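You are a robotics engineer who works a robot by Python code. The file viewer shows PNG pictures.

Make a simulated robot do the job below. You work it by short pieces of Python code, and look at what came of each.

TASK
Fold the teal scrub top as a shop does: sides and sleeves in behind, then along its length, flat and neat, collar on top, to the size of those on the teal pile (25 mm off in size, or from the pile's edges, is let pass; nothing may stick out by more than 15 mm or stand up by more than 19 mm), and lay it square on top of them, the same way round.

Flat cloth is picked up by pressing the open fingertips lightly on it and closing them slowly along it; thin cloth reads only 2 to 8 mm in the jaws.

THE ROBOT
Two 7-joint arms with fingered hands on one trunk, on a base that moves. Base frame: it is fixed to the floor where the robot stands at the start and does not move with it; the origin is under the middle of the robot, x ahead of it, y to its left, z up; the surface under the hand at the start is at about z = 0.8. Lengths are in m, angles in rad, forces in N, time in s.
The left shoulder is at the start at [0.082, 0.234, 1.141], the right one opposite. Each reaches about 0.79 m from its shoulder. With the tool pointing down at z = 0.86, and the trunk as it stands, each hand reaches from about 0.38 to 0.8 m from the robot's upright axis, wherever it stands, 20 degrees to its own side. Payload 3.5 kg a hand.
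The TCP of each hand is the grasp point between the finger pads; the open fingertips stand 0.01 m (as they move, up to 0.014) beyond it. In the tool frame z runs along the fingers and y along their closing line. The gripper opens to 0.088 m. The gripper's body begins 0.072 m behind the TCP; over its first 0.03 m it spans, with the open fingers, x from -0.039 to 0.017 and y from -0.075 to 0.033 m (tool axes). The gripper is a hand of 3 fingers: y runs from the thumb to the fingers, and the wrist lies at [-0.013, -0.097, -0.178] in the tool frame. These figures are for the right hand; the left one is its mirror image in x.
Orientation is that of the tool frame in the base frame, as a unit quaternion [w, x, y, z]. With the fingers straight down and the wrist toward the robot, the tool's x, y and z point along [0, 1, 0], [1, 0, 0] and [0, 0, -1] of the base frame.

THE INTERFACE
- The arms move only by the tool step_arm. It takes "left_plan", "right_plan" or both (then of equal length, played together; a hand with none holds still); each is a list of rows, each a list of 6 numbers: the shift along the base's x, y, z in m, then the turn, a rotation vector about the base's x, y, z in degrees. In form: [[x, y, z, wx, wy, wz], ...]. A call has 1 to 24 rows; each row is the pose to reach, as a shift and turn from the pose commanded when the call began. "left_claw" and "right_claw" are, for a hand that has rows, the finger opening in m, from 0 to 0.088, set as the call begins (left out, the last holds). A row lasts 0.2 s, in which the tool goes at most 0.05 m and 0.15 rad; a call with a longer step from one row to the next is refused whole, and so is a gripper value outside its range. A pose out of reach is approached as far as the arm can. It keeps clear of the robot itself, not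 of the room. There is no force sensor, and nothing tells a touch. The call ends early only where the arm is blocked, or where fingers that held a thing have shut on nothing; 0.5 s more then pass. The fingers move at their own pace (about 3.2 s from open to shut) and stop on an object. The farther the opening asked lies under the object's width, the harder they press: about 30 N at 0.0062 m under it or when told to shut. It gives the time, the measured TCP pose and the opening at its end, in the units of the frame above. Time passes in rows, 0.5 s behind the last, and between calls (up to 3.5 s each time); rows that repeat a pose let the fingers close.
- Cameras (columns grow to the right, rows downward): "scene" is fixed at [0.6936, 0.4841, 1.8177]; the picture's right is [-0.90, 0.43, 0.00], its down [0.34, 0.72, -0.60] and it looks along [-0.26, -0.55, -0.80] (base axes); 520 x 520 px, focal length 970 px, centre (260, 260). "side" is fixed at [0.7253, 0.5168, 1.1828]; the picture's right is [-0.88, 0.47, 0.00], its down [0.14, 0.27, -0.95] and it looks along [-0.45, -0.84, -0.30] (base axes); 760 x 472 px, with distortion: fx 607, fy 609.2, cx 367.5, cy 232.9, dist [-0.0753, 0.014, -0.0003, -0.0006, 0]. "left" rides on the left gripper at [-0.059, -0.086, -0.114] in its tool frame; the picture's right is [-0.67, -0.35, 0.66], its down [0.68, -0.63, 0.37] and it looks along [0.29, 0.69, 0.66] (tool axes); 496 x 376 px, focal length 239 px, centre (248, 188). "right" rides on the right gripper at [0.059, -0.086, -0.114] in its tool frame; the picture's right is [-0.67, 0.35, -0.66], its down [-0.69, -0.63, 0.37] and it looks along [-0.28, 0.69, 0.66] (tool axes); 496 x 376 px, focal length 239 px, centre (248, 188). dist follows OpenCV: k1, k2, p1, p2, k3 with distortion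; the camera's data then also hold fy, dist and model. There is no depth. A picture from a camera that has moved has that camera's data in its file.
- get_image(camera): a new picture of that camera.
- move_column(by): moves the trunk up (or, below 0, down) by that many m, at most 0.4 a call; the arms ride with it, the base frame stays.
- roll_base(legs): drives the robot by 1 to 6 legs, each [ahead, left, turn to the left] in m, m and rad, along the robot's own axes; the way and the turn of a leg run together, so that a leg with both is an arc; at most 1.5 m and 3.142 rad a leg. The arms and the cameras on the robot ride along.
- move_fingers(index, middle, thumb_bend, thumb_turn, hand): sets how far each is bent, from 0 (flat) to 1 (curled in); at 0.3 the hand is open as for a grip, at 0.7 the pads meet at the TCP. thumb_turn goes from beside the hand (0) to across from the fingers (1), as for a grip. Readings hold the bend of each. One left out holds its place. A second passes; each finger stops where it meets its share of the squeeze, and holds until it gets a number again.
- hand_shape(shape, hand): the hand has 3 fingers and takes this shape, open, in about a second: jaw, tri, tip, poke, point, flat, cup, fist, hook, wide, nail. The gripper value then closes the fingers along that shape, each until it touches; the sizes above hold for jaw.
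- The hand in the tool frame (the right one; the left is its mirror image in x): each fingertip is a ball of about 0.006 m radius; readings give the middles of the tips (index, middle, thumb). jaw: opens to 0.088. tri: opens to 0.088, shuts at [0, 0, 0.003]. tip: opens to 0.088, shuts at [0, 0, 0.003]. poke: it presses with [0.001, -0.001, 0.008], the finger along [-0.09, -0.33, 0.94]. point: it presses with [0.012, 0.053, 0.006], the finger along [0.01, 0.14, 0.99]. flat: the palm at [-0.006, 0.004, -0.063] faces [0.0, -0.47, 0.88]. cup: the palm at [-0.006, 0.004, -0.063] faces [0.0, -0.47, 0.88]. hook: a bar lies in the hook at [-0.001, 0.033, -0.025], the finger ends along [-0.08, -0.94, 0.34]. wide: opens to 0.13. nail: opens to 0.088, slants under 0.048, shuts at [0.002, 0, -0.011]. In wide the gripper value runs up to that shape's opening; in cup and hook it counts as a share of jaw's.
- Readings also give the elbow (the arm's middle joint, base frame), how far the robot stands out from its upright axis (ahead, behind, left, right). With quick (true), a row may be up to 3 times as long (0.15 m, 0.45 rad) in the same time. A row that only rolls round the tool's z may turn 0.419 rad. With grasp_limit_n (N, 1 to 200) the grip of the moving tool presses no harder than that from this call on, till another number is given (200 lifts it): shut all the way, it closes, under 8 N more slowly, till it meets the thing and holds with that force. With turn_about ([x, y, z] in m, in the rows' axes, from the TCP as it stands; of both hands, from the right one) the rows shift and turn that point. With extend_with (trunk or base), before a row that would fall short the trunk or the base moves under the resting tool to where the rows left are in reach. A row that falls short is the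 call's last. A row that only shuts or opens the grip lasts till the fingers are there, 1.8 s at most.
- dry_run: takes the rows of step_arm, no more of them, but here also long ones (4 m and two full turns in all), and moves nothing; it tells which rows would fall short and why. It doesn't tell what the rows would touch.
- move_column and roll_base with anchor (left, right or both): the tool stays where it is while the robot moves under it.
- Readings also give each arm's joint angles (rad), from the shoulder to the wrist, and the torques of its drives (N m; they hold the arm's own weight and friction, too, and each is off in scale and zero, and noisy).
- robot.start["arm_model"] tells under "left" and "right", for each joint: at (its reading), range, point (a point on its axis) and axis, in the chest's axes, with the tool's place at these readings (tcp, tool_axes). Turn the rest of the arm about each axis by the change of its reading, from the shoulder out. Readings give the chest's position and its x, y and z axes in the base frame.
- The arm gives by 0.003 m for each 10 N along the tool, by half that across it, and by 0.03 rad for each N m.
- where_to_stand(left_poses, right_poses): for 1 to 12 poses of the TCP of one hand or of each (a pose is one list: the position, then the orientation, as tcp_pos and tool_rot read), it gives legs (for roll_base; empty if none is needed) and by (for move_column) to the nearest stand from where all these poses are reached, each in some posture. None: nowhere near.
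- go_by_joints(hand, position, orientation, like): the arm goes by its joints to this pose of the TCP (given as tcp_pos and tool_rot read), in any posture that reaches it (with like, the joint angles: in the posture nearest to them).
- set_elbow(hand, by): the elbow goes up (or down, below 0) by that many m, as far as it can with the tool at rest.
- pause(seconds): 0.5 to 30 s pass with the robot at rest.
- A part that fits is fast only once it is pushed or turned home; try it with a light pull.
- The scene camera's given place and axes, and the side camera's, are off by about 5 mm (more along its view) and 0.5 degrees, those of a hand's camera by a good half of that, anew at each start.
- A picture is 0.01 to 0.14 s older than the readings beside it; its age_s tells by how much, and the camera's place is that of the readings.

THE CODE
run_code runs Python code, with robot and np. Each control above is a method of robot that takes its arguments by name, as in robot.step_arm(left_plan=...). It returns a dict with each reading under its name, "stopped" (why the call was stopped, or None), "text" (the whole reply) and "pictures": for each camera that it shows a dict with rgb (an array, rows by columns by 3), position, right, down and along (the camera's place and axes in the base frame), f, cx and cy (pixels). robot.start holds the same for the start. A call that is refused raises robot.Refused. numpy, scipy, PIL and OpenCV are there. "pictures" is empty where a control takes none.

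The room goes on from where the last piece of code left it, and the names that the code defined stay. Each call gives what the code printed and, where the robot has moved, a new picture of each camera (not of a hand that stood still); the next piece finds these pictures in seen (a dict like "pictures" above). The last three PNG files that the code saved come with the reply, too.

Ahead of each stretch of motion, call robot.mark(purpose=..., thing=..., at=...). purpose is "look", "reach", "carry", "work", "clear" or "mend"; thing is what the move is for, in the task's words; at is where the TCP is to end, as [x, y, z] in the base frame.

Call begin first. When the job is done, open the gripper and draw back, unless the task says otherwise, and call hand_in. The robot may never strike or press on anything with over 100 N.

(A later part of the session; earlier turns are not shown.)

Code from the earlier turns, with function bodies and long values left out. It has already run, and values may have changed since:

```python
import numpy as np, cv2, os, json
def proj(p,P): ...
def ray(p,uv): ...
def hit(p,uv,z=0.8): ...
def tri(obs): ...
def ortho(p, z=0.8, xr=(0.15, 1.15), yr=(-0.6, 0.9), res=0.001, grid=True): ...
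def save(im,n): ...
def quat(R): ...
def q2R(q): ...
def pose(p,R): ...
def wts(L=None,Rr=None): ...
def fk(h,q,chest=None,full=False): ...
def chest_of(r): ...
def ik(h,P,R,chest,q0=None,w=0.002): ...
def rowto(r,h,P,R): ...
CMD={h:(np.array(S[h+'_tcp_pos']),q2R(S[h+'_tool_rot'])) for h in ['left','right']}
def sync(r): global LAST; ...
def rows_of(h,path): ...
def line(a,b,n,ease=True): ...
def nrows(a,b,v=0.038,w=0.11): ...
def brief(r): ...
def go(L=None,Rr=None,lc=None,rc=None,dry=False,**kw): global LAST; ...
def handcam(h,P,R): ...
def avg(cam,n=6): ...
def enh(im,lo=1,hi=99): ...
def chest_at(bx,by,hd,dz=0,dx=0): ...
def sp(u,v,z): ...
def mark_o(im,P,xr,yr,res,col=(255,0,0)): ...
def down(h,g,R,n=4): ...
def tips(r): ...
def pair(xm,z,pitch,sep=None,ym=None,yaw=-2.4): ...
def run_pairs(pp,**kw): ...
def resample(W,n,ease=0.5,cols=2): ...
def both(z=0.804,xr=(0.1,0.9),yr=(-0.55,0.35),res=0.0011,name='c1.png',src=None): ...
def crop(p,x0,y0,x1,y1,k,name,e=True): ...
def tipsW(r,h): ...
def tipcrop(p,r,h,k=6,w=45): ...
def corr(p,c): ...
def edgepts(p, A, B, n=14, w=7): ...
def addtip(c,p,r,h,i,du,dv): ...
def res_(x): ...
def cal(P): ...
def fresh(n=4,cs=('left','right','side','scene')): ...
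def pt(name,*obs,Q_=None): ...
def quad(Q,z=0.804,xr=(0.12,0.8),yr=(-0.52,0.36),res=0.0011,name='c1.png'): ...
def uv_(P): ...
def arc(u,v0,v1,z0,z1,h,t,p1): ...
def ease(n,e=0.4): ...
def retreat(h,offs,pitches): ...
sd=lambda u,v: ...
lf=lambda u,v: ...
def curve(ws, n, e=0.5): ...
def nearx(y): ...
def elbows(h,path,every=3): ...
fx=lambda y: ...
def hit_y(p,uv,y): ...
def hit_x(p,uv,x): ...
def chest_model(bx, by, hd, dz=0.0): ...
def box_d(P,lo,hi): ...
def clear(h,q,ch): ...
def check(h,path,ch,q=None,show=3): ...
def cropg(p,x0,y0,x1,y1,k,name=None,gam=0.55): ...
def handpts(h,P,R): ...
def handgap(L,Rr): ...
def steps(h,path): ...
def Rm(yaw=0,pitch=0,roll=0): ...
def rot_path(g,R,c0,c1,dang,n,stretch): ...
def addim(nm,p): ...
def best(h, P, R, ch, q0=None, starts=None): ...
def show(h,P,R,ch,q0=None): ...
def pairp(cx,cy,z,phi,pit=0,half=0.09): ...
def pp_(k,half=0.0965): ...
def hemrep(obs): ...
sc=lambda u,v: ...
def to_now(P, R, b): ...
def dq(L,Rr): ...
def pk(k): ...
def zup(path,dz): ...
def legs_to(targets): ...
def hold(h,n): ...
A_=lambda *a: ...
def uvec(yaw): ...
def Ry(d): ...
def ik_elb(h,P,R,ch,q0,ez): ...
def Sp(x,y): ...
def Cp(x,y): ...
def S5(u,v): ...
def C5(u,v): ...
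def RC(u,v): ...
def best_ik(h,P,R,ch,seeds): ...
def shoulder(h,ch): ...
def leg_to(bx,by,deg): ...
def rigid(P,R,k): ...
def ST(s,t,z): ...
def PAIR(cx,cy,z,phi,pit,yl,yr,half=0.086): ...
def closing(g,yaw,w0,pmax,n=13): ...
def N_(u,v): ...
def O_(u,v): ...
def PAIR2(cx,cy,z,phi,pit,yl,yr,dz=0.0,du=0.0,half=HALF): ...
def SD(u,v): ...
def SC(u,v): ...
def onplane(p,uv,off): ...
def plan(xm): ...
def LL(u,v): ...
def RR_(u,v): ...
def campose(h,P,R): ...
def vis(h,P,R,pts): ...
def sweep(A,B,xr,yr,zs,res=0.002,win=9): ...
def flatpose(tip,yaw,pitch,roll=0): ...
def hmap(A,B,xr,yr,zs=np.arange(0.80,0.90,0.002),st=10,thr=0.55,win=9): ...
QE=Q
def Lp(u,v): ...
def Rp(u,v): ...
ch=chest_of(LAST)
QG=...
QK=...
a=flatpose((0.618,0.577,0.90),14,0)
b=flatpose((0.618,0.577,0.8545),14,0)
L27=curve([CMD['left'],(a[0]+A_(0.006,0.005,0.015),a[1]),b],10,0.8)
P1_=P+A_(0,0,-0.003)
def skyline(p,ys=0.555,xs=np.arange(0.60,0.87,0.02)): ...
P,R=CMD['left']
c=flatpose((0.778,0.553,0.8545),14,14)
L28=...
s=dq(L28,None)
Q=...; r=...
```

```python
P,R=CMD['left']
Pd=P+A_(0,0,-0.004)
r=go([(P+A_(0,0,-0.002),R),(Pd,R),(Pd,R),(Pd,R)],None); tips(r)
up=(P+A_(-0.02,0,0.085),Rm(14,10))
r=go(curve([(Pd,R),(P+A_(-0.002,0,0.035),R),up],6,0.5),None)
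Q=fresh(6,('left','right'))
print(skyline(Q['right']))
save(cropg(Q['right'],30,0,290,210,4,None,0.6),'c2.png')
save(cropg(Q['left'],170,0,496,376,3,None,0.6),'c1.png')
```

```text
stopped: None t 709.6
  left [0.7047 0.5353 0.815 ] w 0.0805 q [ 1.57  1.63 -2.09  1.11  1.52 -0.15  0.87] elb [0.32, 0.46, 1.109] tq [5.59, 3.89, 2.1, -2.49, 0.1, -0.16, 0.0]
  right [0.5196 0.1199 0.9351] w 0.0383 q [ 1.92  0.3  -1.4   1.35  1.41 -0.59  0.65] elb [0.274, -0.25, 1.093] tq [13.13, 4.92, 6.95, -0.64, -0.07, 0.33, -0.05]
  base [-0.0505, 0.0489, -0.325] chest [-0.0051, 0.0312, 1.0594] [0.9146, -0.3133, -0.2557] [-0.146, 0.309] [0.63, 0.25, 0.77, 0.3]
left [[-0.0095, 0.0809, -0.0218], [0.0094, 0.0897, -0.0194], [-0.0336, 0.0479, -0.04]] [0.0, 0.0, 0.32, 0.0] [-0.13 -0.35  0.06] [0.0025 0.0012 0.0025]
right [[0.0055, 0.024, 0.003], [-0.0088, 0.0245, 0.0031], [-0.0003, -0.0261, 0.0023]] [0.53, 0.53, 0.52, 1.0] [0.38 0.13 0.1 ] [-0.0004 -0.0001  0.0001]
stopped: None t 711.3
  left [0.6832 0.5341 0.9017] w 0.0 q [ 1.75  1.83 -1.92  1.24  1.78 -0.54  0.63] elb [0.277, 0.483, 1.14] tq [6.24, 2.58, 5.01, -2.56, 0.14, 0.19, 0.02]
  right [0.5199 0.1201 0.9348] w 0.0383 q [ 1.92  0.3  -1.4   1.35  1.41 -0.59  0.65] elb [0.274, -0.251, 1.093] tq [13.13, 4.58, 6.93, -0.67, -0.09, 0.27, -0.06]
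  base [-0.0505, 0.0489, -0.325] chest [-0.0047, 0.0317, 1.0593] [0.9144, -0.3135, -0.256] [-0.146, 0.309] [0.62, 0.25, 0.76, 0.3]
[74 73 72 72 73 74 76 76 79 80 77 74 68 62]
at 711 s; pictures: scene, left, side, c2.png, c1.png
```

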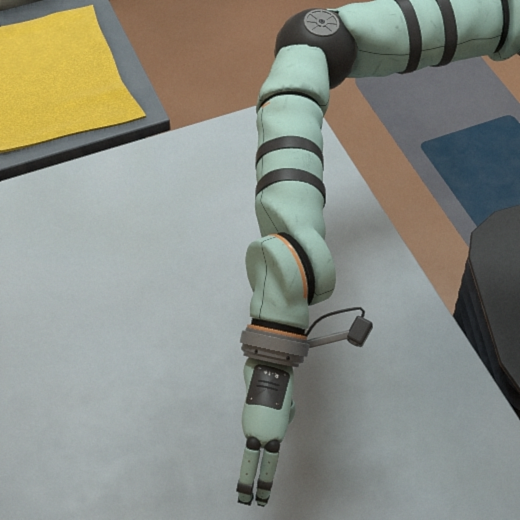

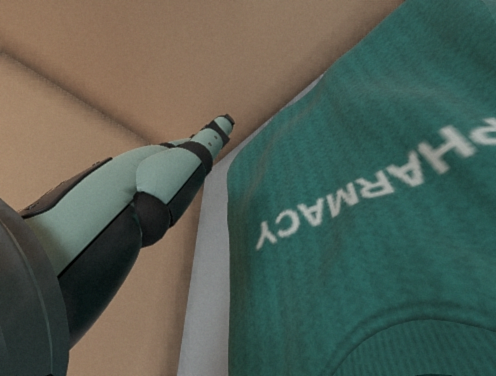

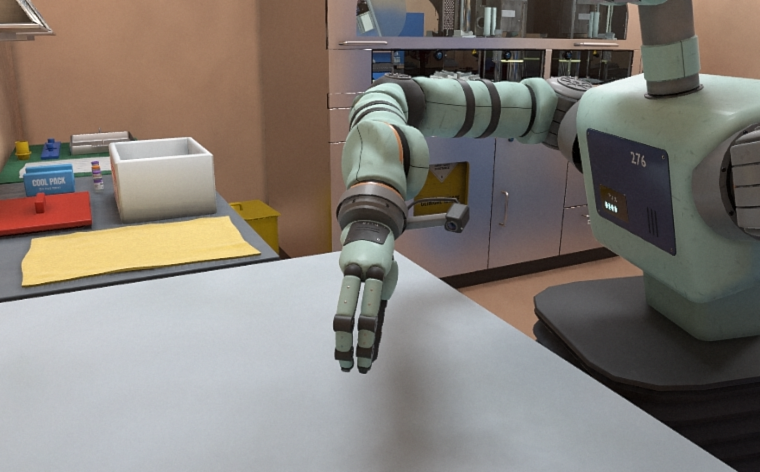

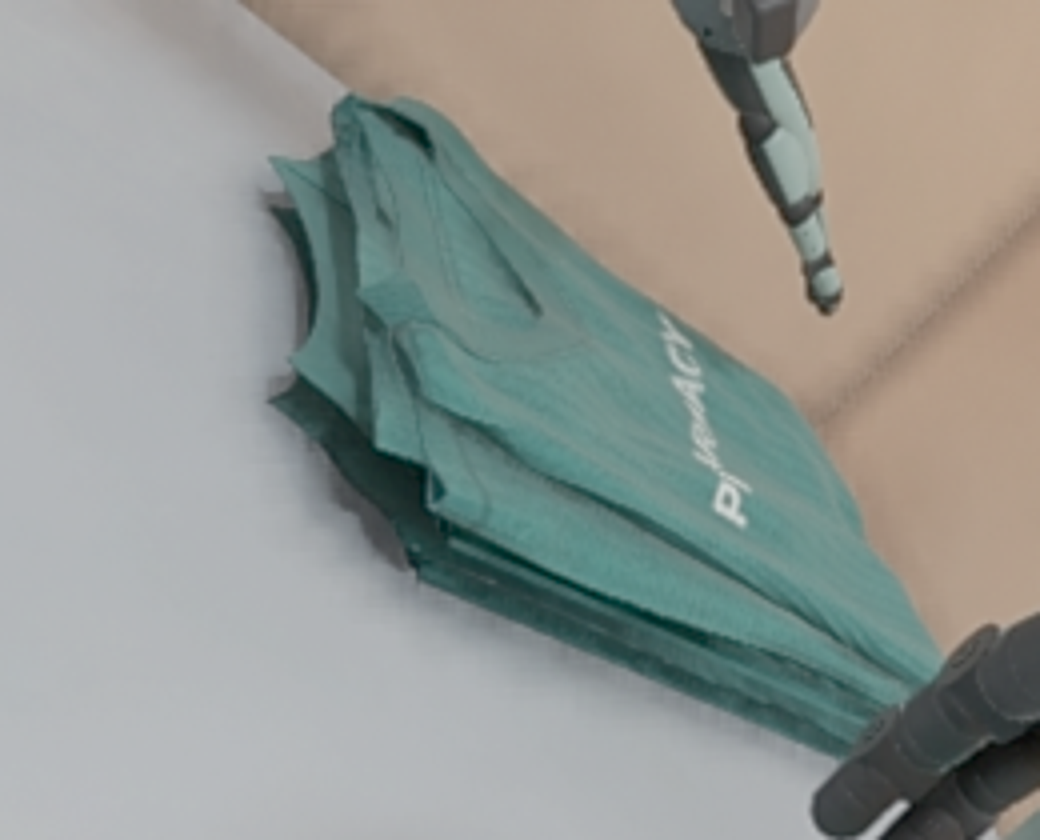

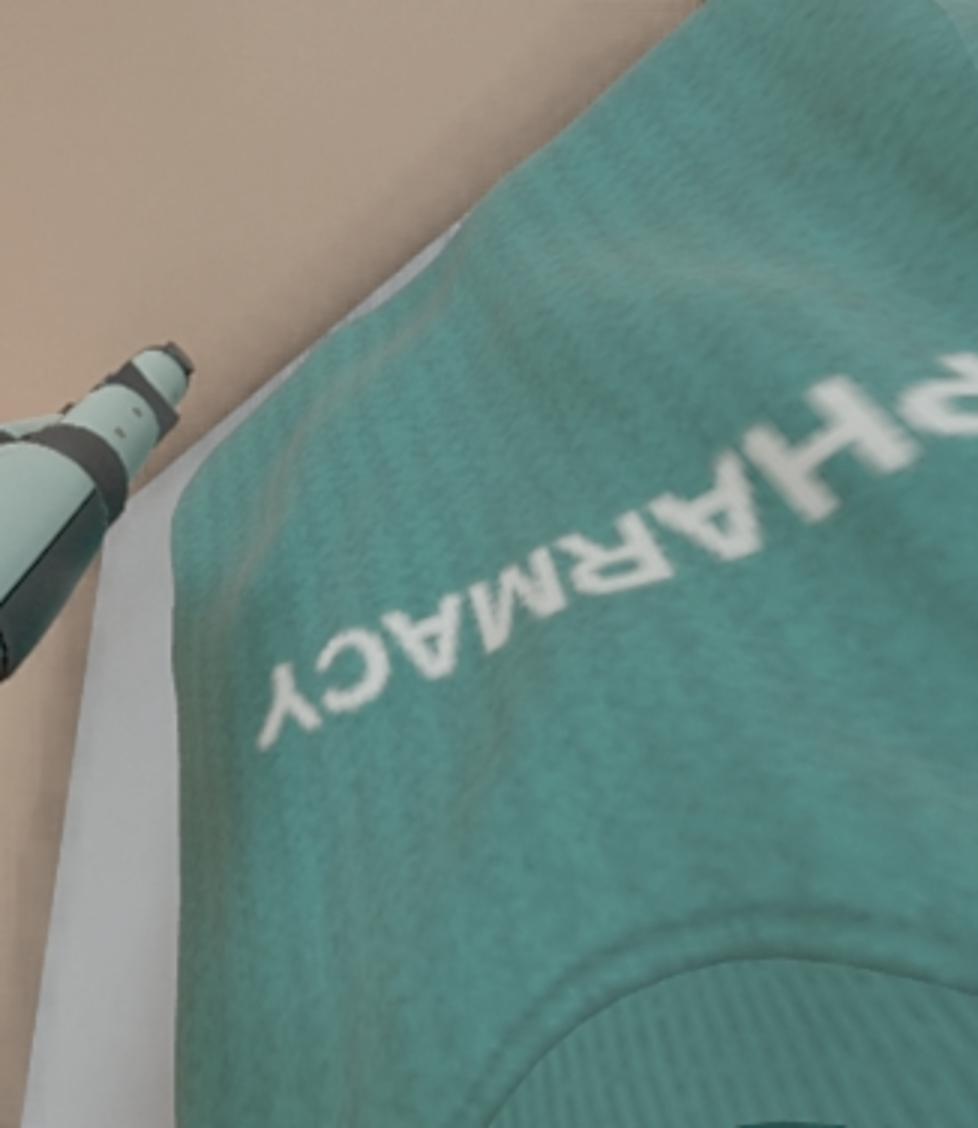

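```python
QM=Q
VC=(A_(0.68,0.595,0.92),Rm(14,8))
LC=curve([CMD['left'],VC],4,0.4); check('left',LC,ch,show=0); s=dq(LC,None); print(s)
if s.startswith('every'):
    robot.mark(purpose="look",thing="teal scrub top",at=VC[0].tolist())
    r=go(LC,None); Q=fresh(8,('left','right')); QN=Q
    def hmap2(A,B,xr,yr,res=0.001,zs=np.arange(0.835,0.892,0.0005),sig=7,hp=3):
        def h(im):
            g=im.astype(np.float32).mean(2); return g-cv2.GaussianBlur(g,(0,0),hp)
        S=[]; f=lambda x:cv2.GaussianBlur(x,(0,0),sig)
        for z in zs:
            a=h(ortho(A,z,xr,yr,res,False)); b=h(ortho(B,z,xr,yr,res,False)); S.append(f(a*b)/np.sqrt(f(a*a)*f(b*b)+1e-4))
        S=np.array(S); return zs[S.argmax(0)],S.max(0)
    def showmap(Z,C,xr,yr,res=0.001,st=10,thr=0.3,name='c2.png',k=3):
        print('y   ',' '.join(f'{(yr[1]-res*j)*100:3.0f}' for j in range(0,Z.shape[1],st)))
        for i in range(0,Z.shape[0],st): print(f'{xr[1]-res*i:.2f}',' '.join(f'{(Z[i,j]-0.8)*1000:3.0f}' if C[i,j]>thr else '  .' for j in range(0,Z.shape[1],st)))
        im=cv2.applyColorMap(np.clip((Z-0.838)/0.045*255,0,255).astype(np.uint8),cv2.COLORMAP_JET)[...,::-1].copy(); im[C<thr]=0
        save(cv2.resize(im,None,fx=k,fy=k,interpolation=cv2.INTER_NEAREST),name)
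    xr,yr=(0.62,0.87),(0.42,0.62)
    Z,C=hmap2(QM['left'],Q['left'],xr,yr); showmap(Z,C,xr,yr)
```

```text
left worst clear (cab,tab,wall,body) [0.12 0.14 0.13 0.17] maxerr 0.0
every row is in reach
stopped: None t 712.4
  left [0.6817 0.5944 0.92  ] w 0.0 q [ 1.63  1.77 -1.83  0.92  2.31 -0.67  0.11] elb [0.291, 0.477, 1.132] tq [6.33, 4.13, 3.8, -2.86, 0.16, 0.3, 0.03]
  right [0.5201 0.1201 0.9347] w 0.0383 q [ 1.92  0.3  -1.4   1.35  1.41 -0.59  0.65] elb [0.274, -0.251, 1.093] tq [13.4, 5.52, 6.94, -0.35, -0.08, 0.3, -0.03]
  base [-0.0505, 0.0489, -0.325] chest [-0.0044, 0.0319, 1.0593] [0.9143, -0.3135, -0.2563] [-0.146, 0.309] [0.6, 0.25, 0.82, 0.3]
y     62  61  60  59  58  57  56  55  54  53  52  51  50  49  48  47  46  45  44  43
0.87  89  63  63  60  60  60  60  84  63  63  62  57  54  53  53  53  53  55  57  57
0.86  90  62  61  61  61  61  60  63  65  65  64  62  56  54  57  53  55  56  57   .
0.85  45  63  63  62  63  64  64  64  65  65  64  63  62  59  58  57  58  60   .   .
0.84  64  64  64  63  64  65  65  65  66  65  65  62  58  55  56  60  61  62  63  63
0.83  64  64  64  64  64  65  63  63  64  65  65  63  74   .  59  60  61  64  63  61
0.82  64  64  64  64  64  62  62  62  64  66  66  65  63  61  60  60  62  63  62  60
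0.81  64  64  64  64  62  61  62  63  64  67  68  66  64  62  60  60  61  63  62  59
0.80  64  63  63  63  62  61  62  64  83  69  69  67  64  59  58  58  61  64  62  59
0.79  61  61  61  61  62  61  63  84  68  69  68  65  63  58  58  58  62  64  62  60
0.78  60  60  60  61  62  63  85  83  69  69  66  63  59  57  56  57  61  65  64   .
0.77  59  59  59  61  63  64   .  79  70  68  65  63  59  57  55  56  59  65  65   .
0.76  59  59  59   .  65   .  79  70  69  66  65  63  59  55  55  56  57  64   .   .
0.75  57  57  57   .  66  69  70  70  66  65  64  63  57  55  54  56  57   .   .   .
0.74  55  55  55   .  66  69  68  65  64  64  63  59  56  54  54  54  57   .   .   .
0.73  54  54  54   .  66  67  65  65  65  63  61  58  55  55  55  54  53   .   .   .
0.72  53  53  53   .  65  66  65  64  64  62  60  57  55  55  55  55  53   .   .   .
0.71  53  53  53   .  66  66  65  63  63  61  59  57  56  56  56  55  53   .   .   .
0.70  54  53  53   .  66  67  65  63  62  61  58  57  56  57  57  56  51   .   .   .
0.69  54  54  54   .  65  66  65  62  62  61  58  57  57  58  59  56   .   .   .   .
0.68  54  54  54   .  63  64  63  61  61  60  59  59  61  83   .   .   .   .   .   .
0.67  55  55  55   .  62  63  61  61  61  61  61  63   .   .   .   .   .   .   .   .
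0.66  55  55  55  58  61  61  60  60  62  63  63  64   .   .   .   .   .   .   .   .
0.65  56  56  56  59  60  59  59  60  62  63  64   .   .   .   .   .   .   .   .   .
0.64  56  56  56  59  60  59  59  61  63  64   .   .   .   .   .   .   .   .   .   .
0.63   .  56   .   .   .   .  59  61  63  63   .   .   .   .   .   .   .   .   .   .
at 712 s; pictures: scene, left, side, c2.png
```

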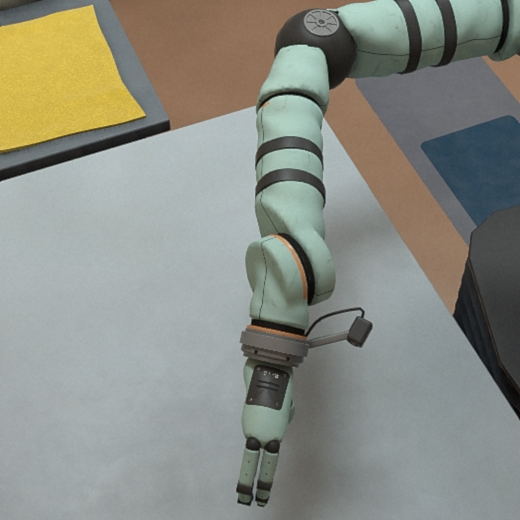

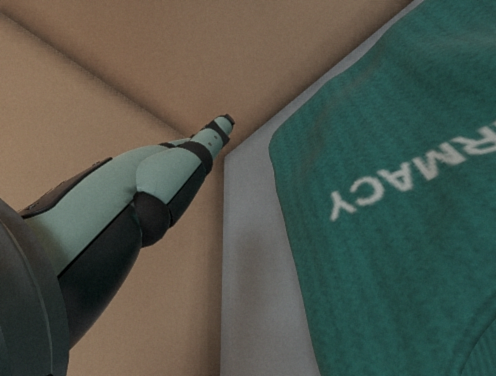

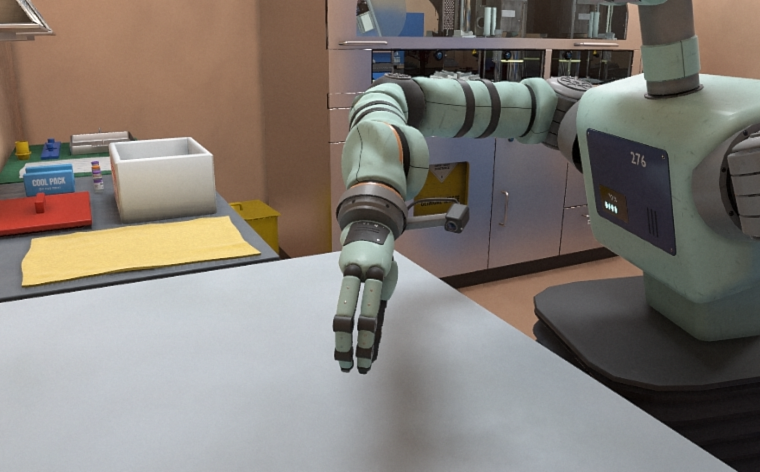

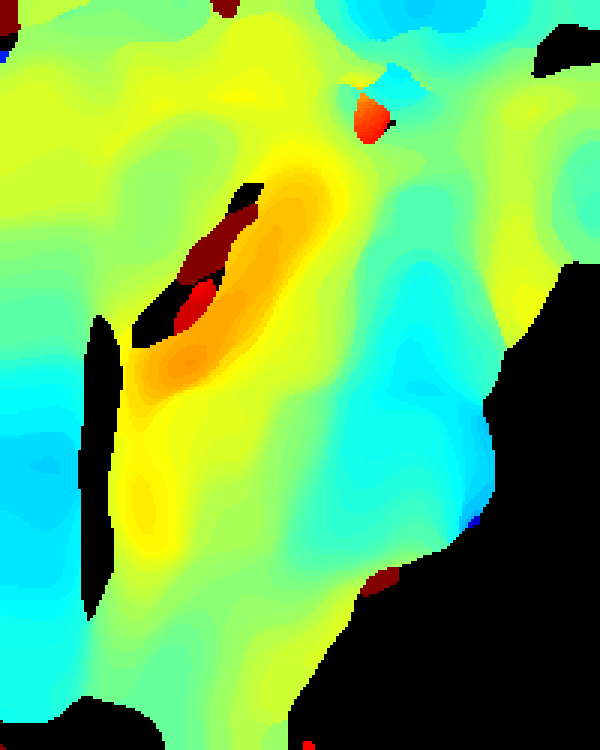

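```python
xs=np.arange(0.72,0.86,0.01); print(np.round(xs*100).astype(int)); print(skyline(Q['right'],0.555,xs))
def enh(p,box,k):
    x0,y0,x1,y1=box; g=p['rgb'][y0:y1,x0:x1].astype(np.float32)
    m=g[(g[...,1]-g[...,0])>15]; lo,hi=np.percentile(m,0.5,axis=0),np.percentile(m,99.5,axis=0)
    g=np.clip((g-lo)/(hi-lo),0,1)*255
    return cv2.resize(g.astype(np.uint8),None,fx=k,fy=k,interpolation=cv2.INTER_CUBIC)
def dots(im,p,box,k,pts,col):
    for P in pts:
        uv,_=proj(p,np.array(P)); cv2.circle(im,(int((uv[0]+0.5-box[0])*k),int((uv[1]+0.5-box[1])*k)),3,col,-1)
    return im
ridge=[(0.75,0.565,0.870),(0.76,0.55,0.870),(0.775,0.54,0.870),(0.79,0.535,0.869),(0.80,0.53,0.869)]
peak=[(0.78,0.555,0.88)]
ims=[]
for p,box in ((QM['left'],(215,70,365,270)),(QN['left'],(255,60,405,260))):
    im=enh(p,box,4); dots(im,p,box,4,ridge,(255,0,0)); dots(im,p,box,4,peak,(255,255,0)); ims.append(im)
save(np.hstack(ims),'c1.png')
box=(170,60,270,160); im=cropg(Q['right'],*box,9,None,0.6).copy(); dots(im,Q['right'],box,9,ridge,(255,0,0)); dots(im,Q['right'],box,9,peak,(255,255,0))
dots(im,Q['right'],box,9,[(x,0.578,0.866) for x in (0.69,0.71,0.73)]+[(x,0.595,0.863) for x in (0.79,0.81,0.83,0.85)],(0,0,255)); save(im,'c2.png')
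```

```text
[72 73 74 75 76 77 78 79 80 81 82 83 84 85 86]
[76 77 77 78 79 80 80 79 78 76 74 71 68 65 62]
at 712 s; pictures: c1.png, c2.png
```

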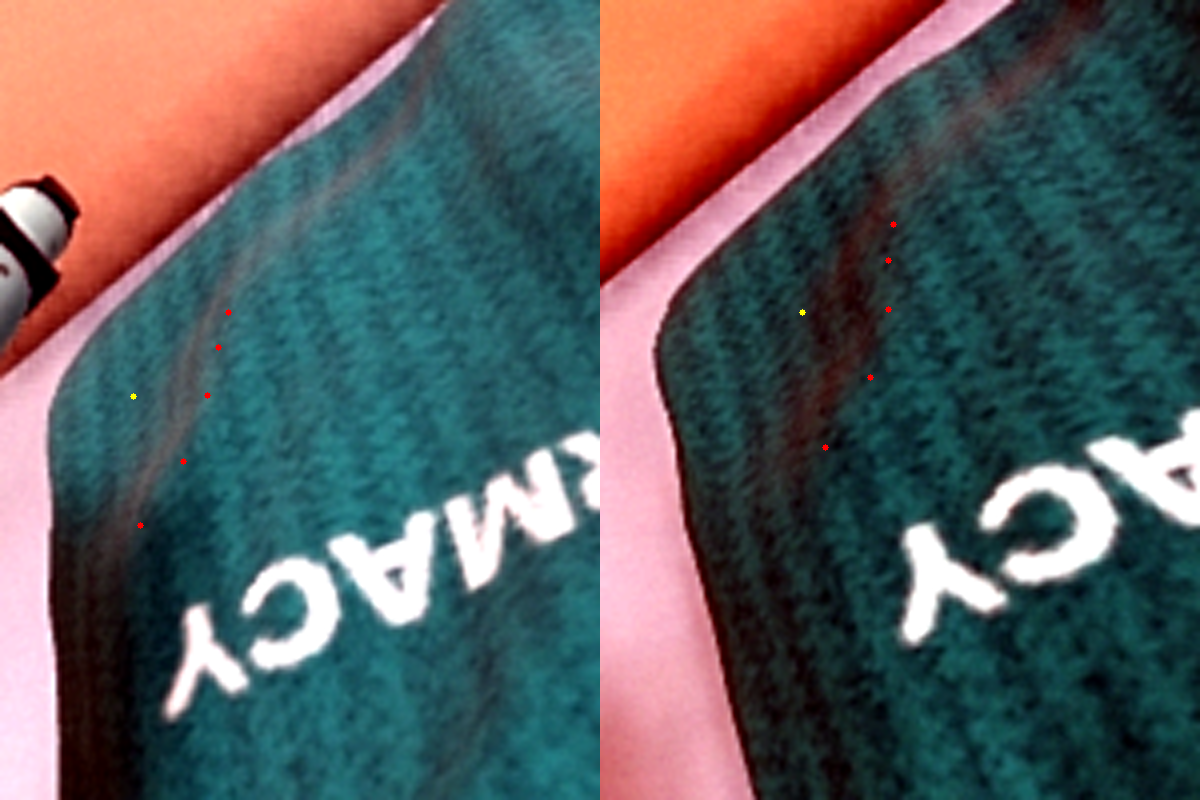

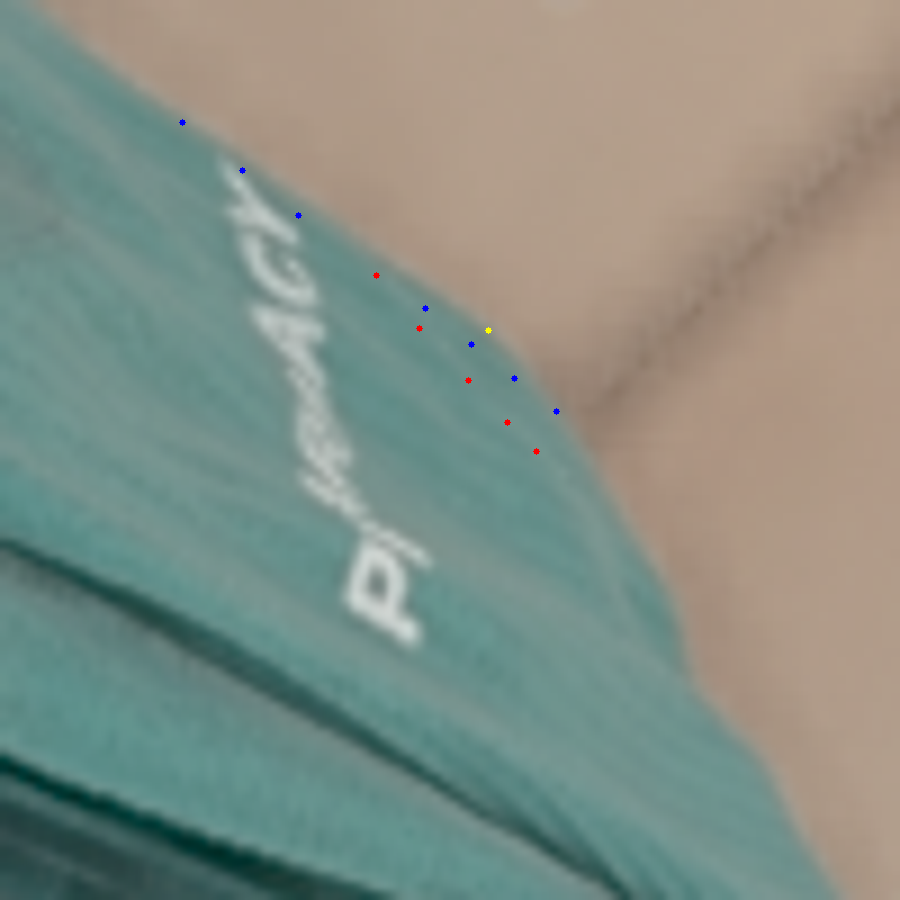

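```python
W1=(A_(0.575,0.54,1.02),Rm(20,0)); W2=(A_(0.54,0.47,1.03),Rm(27,0))
LA=curve([CMD['left'],W1],7,0.4); q=check('left',LA,ch,show=0); LB=curve([W1,W2],4,0.4); q=check('left',LB,ch,q,show=2)
s=dq(LA+LB,None); print(s)
if s.startswith('every'):
    robot.mark(purpose="clear",thing="teal scrub top",at=W2[0].tolist())
    r=go(LA,None); QO=fresh(8,('left',))
    r=go(LB,None); Q=fresh(8,('left','right')); QP=Q
    xr,yr=(0.51,0.88),(0.32,0.63)
    Z,C=hmap2(QO['left'],Q['left'],xr,yr,sig=8,hp=4); showmap(Z,C,xr,yr,st=15,k=2)
    o=ortho(Q['left'],0.857,(0.48,0.92),(0.28,0.68),0.0006)
    pl=[(0.517,0.55),(0.535,0.565),(0.557,0.617),(0.873,0.608),(0.862,0.341),(0.549,0.345),(0.53,0.39),(0.513,0.404),(0.528,0.476)]
    cv2.polylines(o,[np.array([[(0.68-y)/0.0006,(0.92-x)/0.0006] for x,y in pl]).astype(np.int32)],True,(255,60,60),1)
    save(o,'c3.png'); save(cropg(Q['left'],170,0,496,346,3,None,0.6),'c1.png')
```

```text
left worst clear (cab,tab,wall,body) [0.11 0.17 0.14 0.17] maxerr 0.0
   left [0.57 0.53 1.02] err 0.0 0.0 elb [0.19 0.52 1.16] clr [0.11 0.19 0.2  0.17] q [ 1.8  2.1 -1.5  1.6  1.9 -1.3  1. ]
   left [0.55 0.48 1.03] err 0.0 0.0 elb [0.18 0.52 1.16] clr [0.11 0.19 0.2  0.17] q [ 1.8  2.2 -1.4  1.8  1.9 -1.5  1.2]
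   left [0.54 0.47 1.03] err 0.0 0.0 elb [0.18 0.52 1.16] clr [0.11 0.19 0.2  0.17] q [ 1.8  2.2 -1.4  1.8  1.9 -1.5  1.3]
left worst clear (cab,tab,wall,body) [0.11 0.19 0.2  0.17] maxerr 0.0
every row is in reach
stopped: None t 714.2
  left [0.5757 0.54   1.0204] w 0.0 q [ 1.86  2.14 -1.54  1.48  1.93 -1.32  0.85] elb [0.192, 0.513, 1.154] tq [2.67, 1.05, 5.96, -1.29, 0.09, 0.11, 0.03]
  right [0.5197 0.1201 0.9348] w 0.0383 q [ 1.92  0.3  -1.4   1.35  1.41 -0.59  0.65] elb [0.274, -0.251, 1.092] tq [13.37, 4.35, 7.03, -0.86, -0.05, 0.28, -0.06]
  base [-0.0505, 0.0489, -0.325] chest [-0.0052, 0.0318, 1.0594] [0.9146, -0.3134, -0.2556] [-0.146, 0.309] [0.55, 0.25, 0.74, 0.3]
stopped: None t 715.5
  left [0.5409 0.47   1.0307] w 0.0 q [ 1.9   2.19 -1.48  1.83  1.84 -1.56  1.35] elb [0.174, 0.518, 1.156] tq [2.35, 0.01, 5.89, -1.86, 0.01, 0.01, 0.0]
  right [0.5196 0.1202 0.9344] w 0.0383 q [ 1.91  0.3  -1.4   1.34  1.41 -0.58  0.64] elb [0.273, -0.249, 1.094] tq [13.91, 5.39, 6.99, -0.86, -0.01, 0.24, -0.08]
  base [-0.0505, 0.0489, -0.325] chest [-0.0066, 0.0321, 1.0627] [0.9157, -0.3137, -0.251] [-0.146, 0.309] [0.55, 0.25, 0.68, 0.3]
y     63  62  60  58  57  56  54  52  51  50  48  46  45  44  42  40  39  38  36  34  33
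0.88  80  80  54  54  55  53  56  56  54  54  46  47  55  50  56  48  53  47  54  47  56
0.86  80  57  60  59  58  58  58  60  58  58  50  51  56  62  63  58  57  62  59  54   .
0.85  59  62  62  61  62  62  63  63  62  59  56  57  60  65  65  63  64  65  66  46  46
0.83  62  65  64  63  65  65  65  66  63  80  58  62  65  65  65  64  64  66  74  45  46
0.82  64  66  66  65  64  63  65  67  65  63  61  62  65  64  62  61  61  65  87   .   .
0.81  62  65  64  64  63  63  66  68  67  64  62  61  64  63  60  58  59  63   .   .   .
0.79  60  62  62  64  62  64  68  70  67  63  60  61  65  63  60  57  57  62  61  61   .
0.78  57  58  58  62  64  66  69  68  65  61  58  61  66  65  61  57  58  62  59  60  36
0.76  58  57  58  63  67  68  69  67  64  58  57  59  65  67  64  58  58  62  59  59   .
0.74  58  57  58  65  69  69  67  65  63  57  56  58  63  67  65  59  58  60  59   .   .
0.73  53  53  54  63  67  67  65  63  61  57  57  57  59  66  66  60  58  62  60   .   .
0.71  53  53  54  63  67  66  65  63  59  57  58  57  58  63  66  62  58  61  59   .   .
0.70  55  55  55  63  67  65  64  62  58  58  59  57  58  61  66  61  58  59  57   .   .
0.69  55  55  56  61  67  65  64  61  59  59  60  58  58  61  65  60  58   .  57   .   .
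0.67  54  54  55  61  64  63  62  62  63  64  64  61  58  60  63  59  59   .   .   .   .
0.66  57  57  57  60  62  61  63  64  65  64  64  64  59  59  60  59   .   .   .   .   .
0.64  57  57  57  60  61  61  64  65  63  62  63  66  63  59  59  59  58   .   .   .   .
0.62  56  56  56  60  60  61  63  62  61  60  62  67  66  61  60   .   .   .   .   .   .
0.61  55  56  56  60  61  62  62  60  59  59  61  65  66  65  62   .   .   .   .   .   .
0.59  57  58  58  61  62  62  60  57  57  51  51  59  61  63   .   .   .   .   .   .   .
0.58  60  61  61  64  65  61  57  51  49  48  47  49  59  61   .   .   .   .   .   .   .
0.56  60  62  38  64  68  68  55  51  49  47  46  48  57  59   .   .   .   .   .   .   .
0.55  35  35  43  50  66  70  54  52  49  46  46  47  46   .   .   .   .   .   .   .   .
0.53  35  43  49  50  56  35  35  35  35  35  35  38  43   .   .   .   .   .   .   .   .
0.52   .  35  47  49  56  35  35  35  35  35  35  35   .   .   .   .   .   .   .   .   .
at 715 s; pictures: scene, left, side, c2.png, c3.png, c1.png
```

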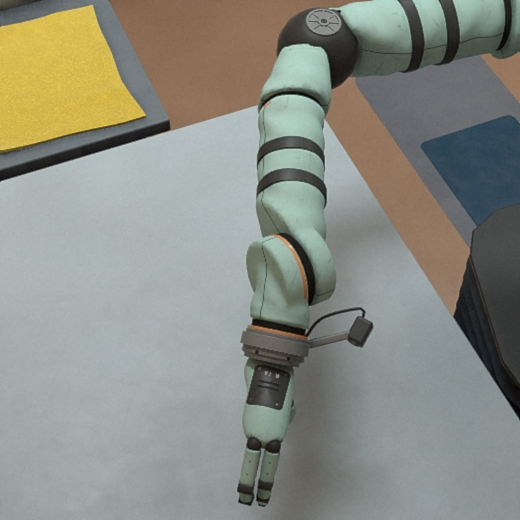

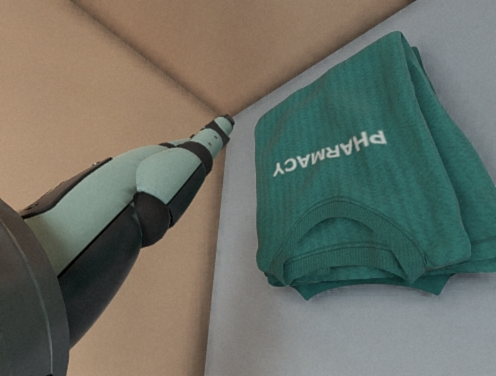

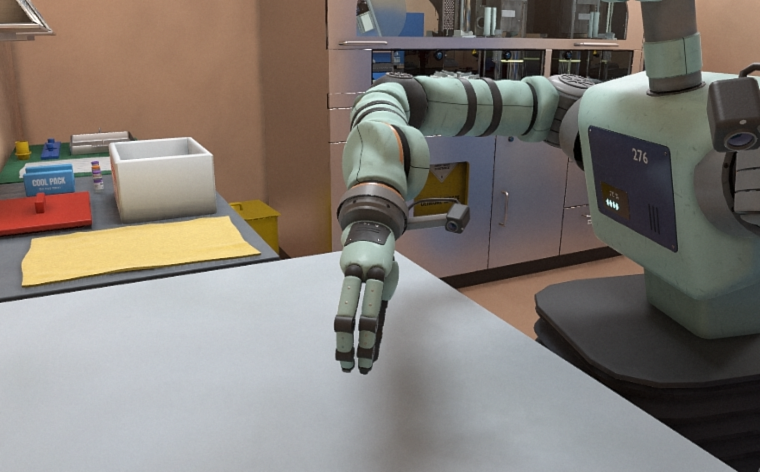

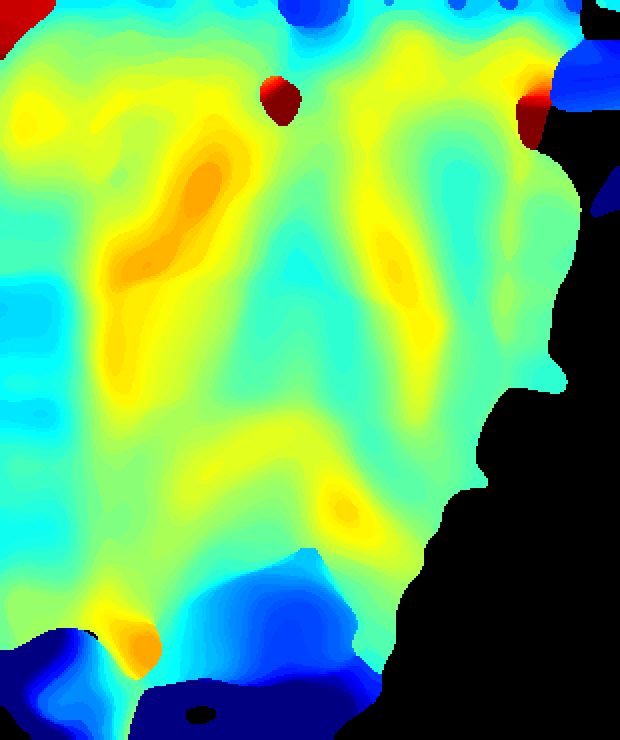

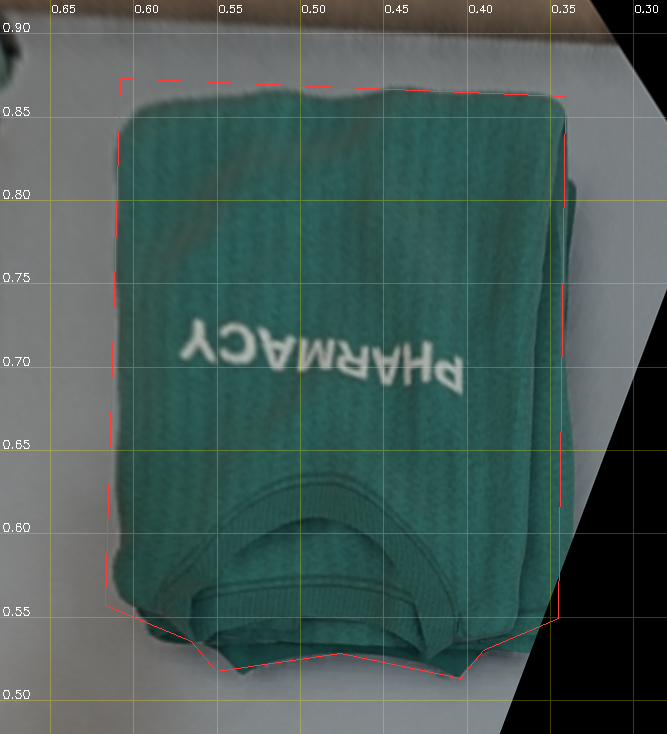

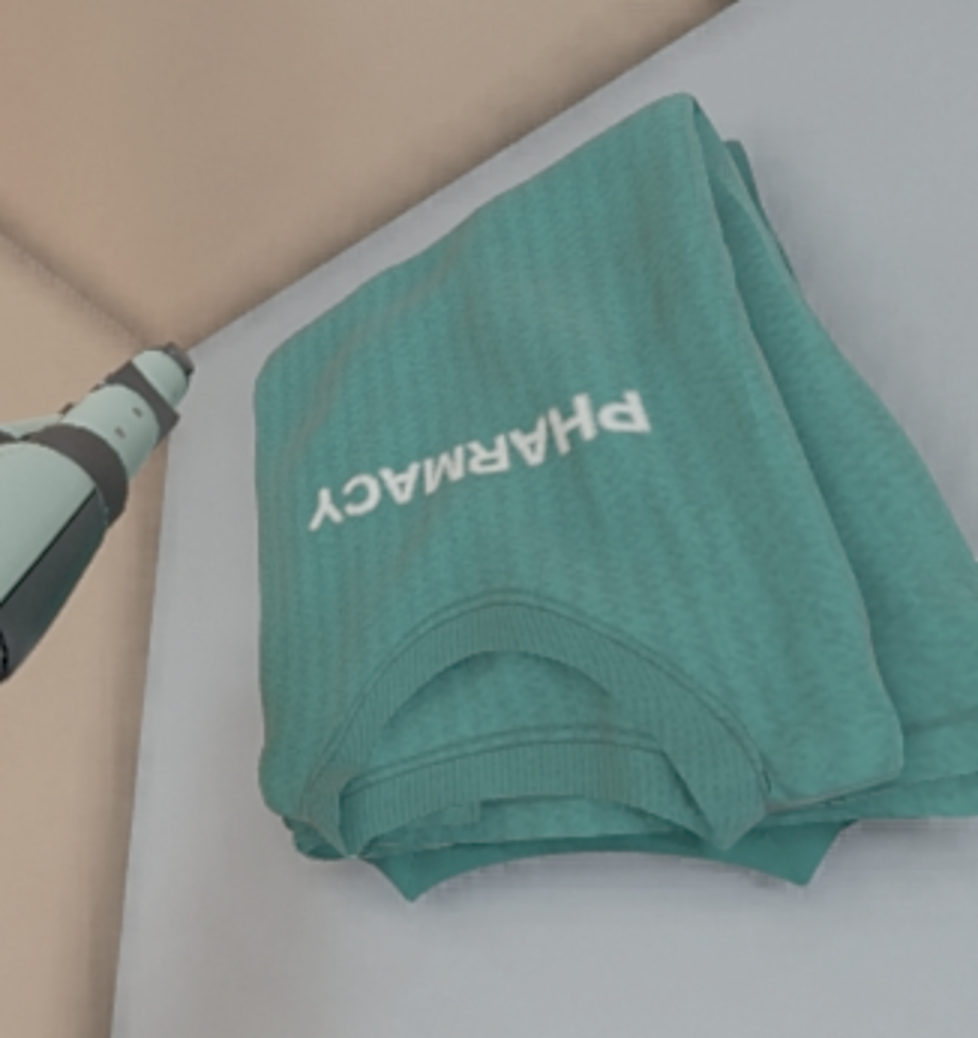

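```python
robot.mark(purpose="reach",thing="right edge of the teal scrub top",at=[0.607,0.308,0.849])
r=robot.hand_shape(shape='jaw',hand='left'); LAST=r
g=(A_(0.607,0.308,0.8492),Rm(-7,0))
L30=curve([CMD['left'],(A_(0.585,0.36,0.95),Rm(5,0)),(A_(0.605,0.308,0.885),Rm(-6,0)),g],12,0.7)
ch=chest_of(LAST); q=check('left',L30,ch,show=3); s=dq(L30,None); print(s); steps('left',L30); handgap(L30,[CMD['right']]*12)
T0=np.array([[-0.005,0.049,0.002],[0.009,0.05,0.003],[0,-0.05,0.001]]); print(np.round(g[0]+T0@g[1].T,4))
```

```text
left [0.54 0.46 1.03] err 0.0 0.0 elb [0.18 0.52 1.16] clr [0.11 0.19 0.2  0.17] q [ 1.9  2.2 -1.5  1.8  1.8 -1.5  1.3]
   left [0.57 0.41 0.99] err 0.0 0.0 elb [0.21 0.51 1.16] clr [0.11 0.19 0.21 0.17] q [ 1.9  2.1 -1.6  1.9  1.8 -1.4  1.3]
   left [0.59 0.35 0.94] err 0.0 0.0 elb [0.25 0.5  1.16] clr [0.12 0.19 0.22 0.17] q [ 1.8  1.9 -1.7  1.9  1.6 -1.1  1.2]
   left [0.61 0.31 0.88] err 0.0 0.0 elb [0.28 0.48 1.15] clr [0.12 0.13 0.24 0.17] q [ 1.7  1.8 -1.7  1.9  1.5 -0.9  1.1]
   left [0.61 0.31 0.85] err 0.0 0.0 elb [0.29 0.48 1.14] clr [0.12 0.1  0.24 0.17] q [ 1.7  1.8 -1.7  1.8  1.4 -0.8  1.1]
left worst clear (cab,tab,wall,body) [0.11 0.1  0.2  0.17] maxerr 0.0
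every row is in reach
left 12 max step 0.031 0.079
hand gap [0.236 0.222 0.204 0.184 0.162 0.141 0.12  0.098 0.086 0.079 0.075 0.074]
[[0.655  0.2971 0.8472]
 [0.6577 0.3108 0.8462]
 [0.5574 0.3141 0.8482]]
at 716 s; pictures: scene, left, side
```

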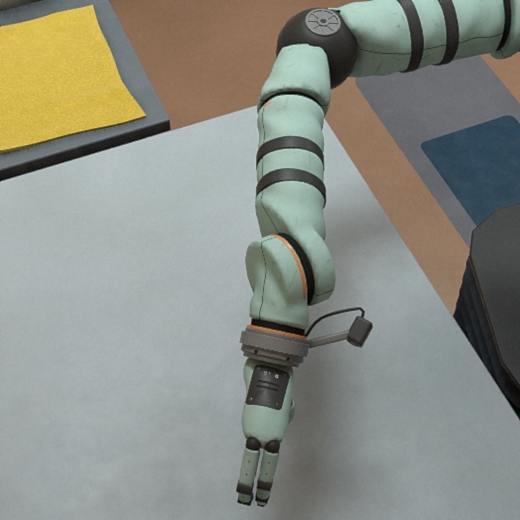

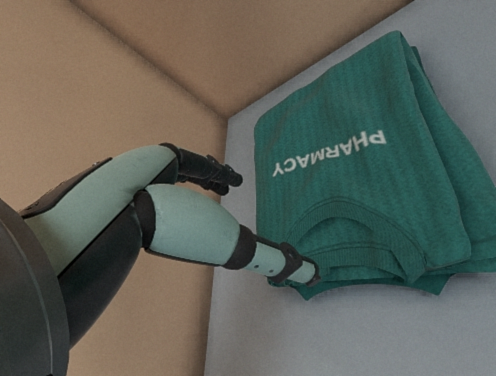

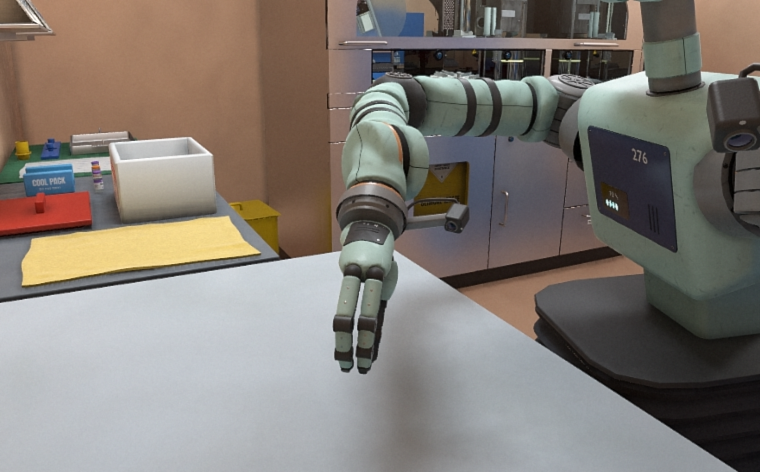

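```python
r=go(L30,None,lc=0.088); tips(r)
Q=fresh(4,('left','right'))
save(cropg(Q['left'],130,0,460,376,3,None,0.6),'c1.png')
save(cropg(Q['right'],30,0,290,210,4,None,0.6),'c2.png')
T=np.array(r['left_fingertips']); print(np.round(np.array(r['left_tcp_pos'])+T@q2R(r['left_tool_rot']).T,4))
```

```text
stopped: None t 719.2
  left [0.6076 0.3077 0.8489] w 0.0821 q [ 1.61  1.79 -1.68  1.86  1.4  -0.78  1.12] elb [0.286, 0.478, 1.139] tq [6.75, 3.74, 5.54, -1.22, -0.01, 0.1, 0.04]
  right [0.52   0.1201 0.9347] w 0.0383 q [ 1.92  0.3  -1.4   1.34  1.41 -0.58  0.64] elb [0.273, -0.25, 1.094] tq [13.34, 5.16, 6.9, -0.55, -0.1, 0.3, -0.03]
  base [-0.0505, 0.0489, -0.325] chest [-0.0058, 0.0318, 1.0626] [0.9155, -0.3138, -0.2518] [-0.146, 0.309] [0.6, 0.25, 0.59, 0.3]
left [[-0.0046, 0.0498, 0.0024], [0.0089, 0.0494, 0.0026], [0.0011, -0.0504, 0.0014]] [0.3, 0.3, 0.35, 0.97] [-0.08  0.09  0.03] [ 0.0006 -0.0003 -0.0003]
right [[0.0055, 0.024, 0.003], [-0.0088, 0.0245, 0.0031], [-0.0003, -0.0261, 0.0023]] [0.53, 0.53, 0.52, 1.0] [0.38 0.13 0.1 ] [ 0.      0.0001 -0.0003]
[[0.6565 0.2971 0.8464]
 [0.6577 0.3105 0.8462]
 [0.5577 0.3149 0.8476]]
at 719 s; pictures: scene, left, side, c1.png, c2.png
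```

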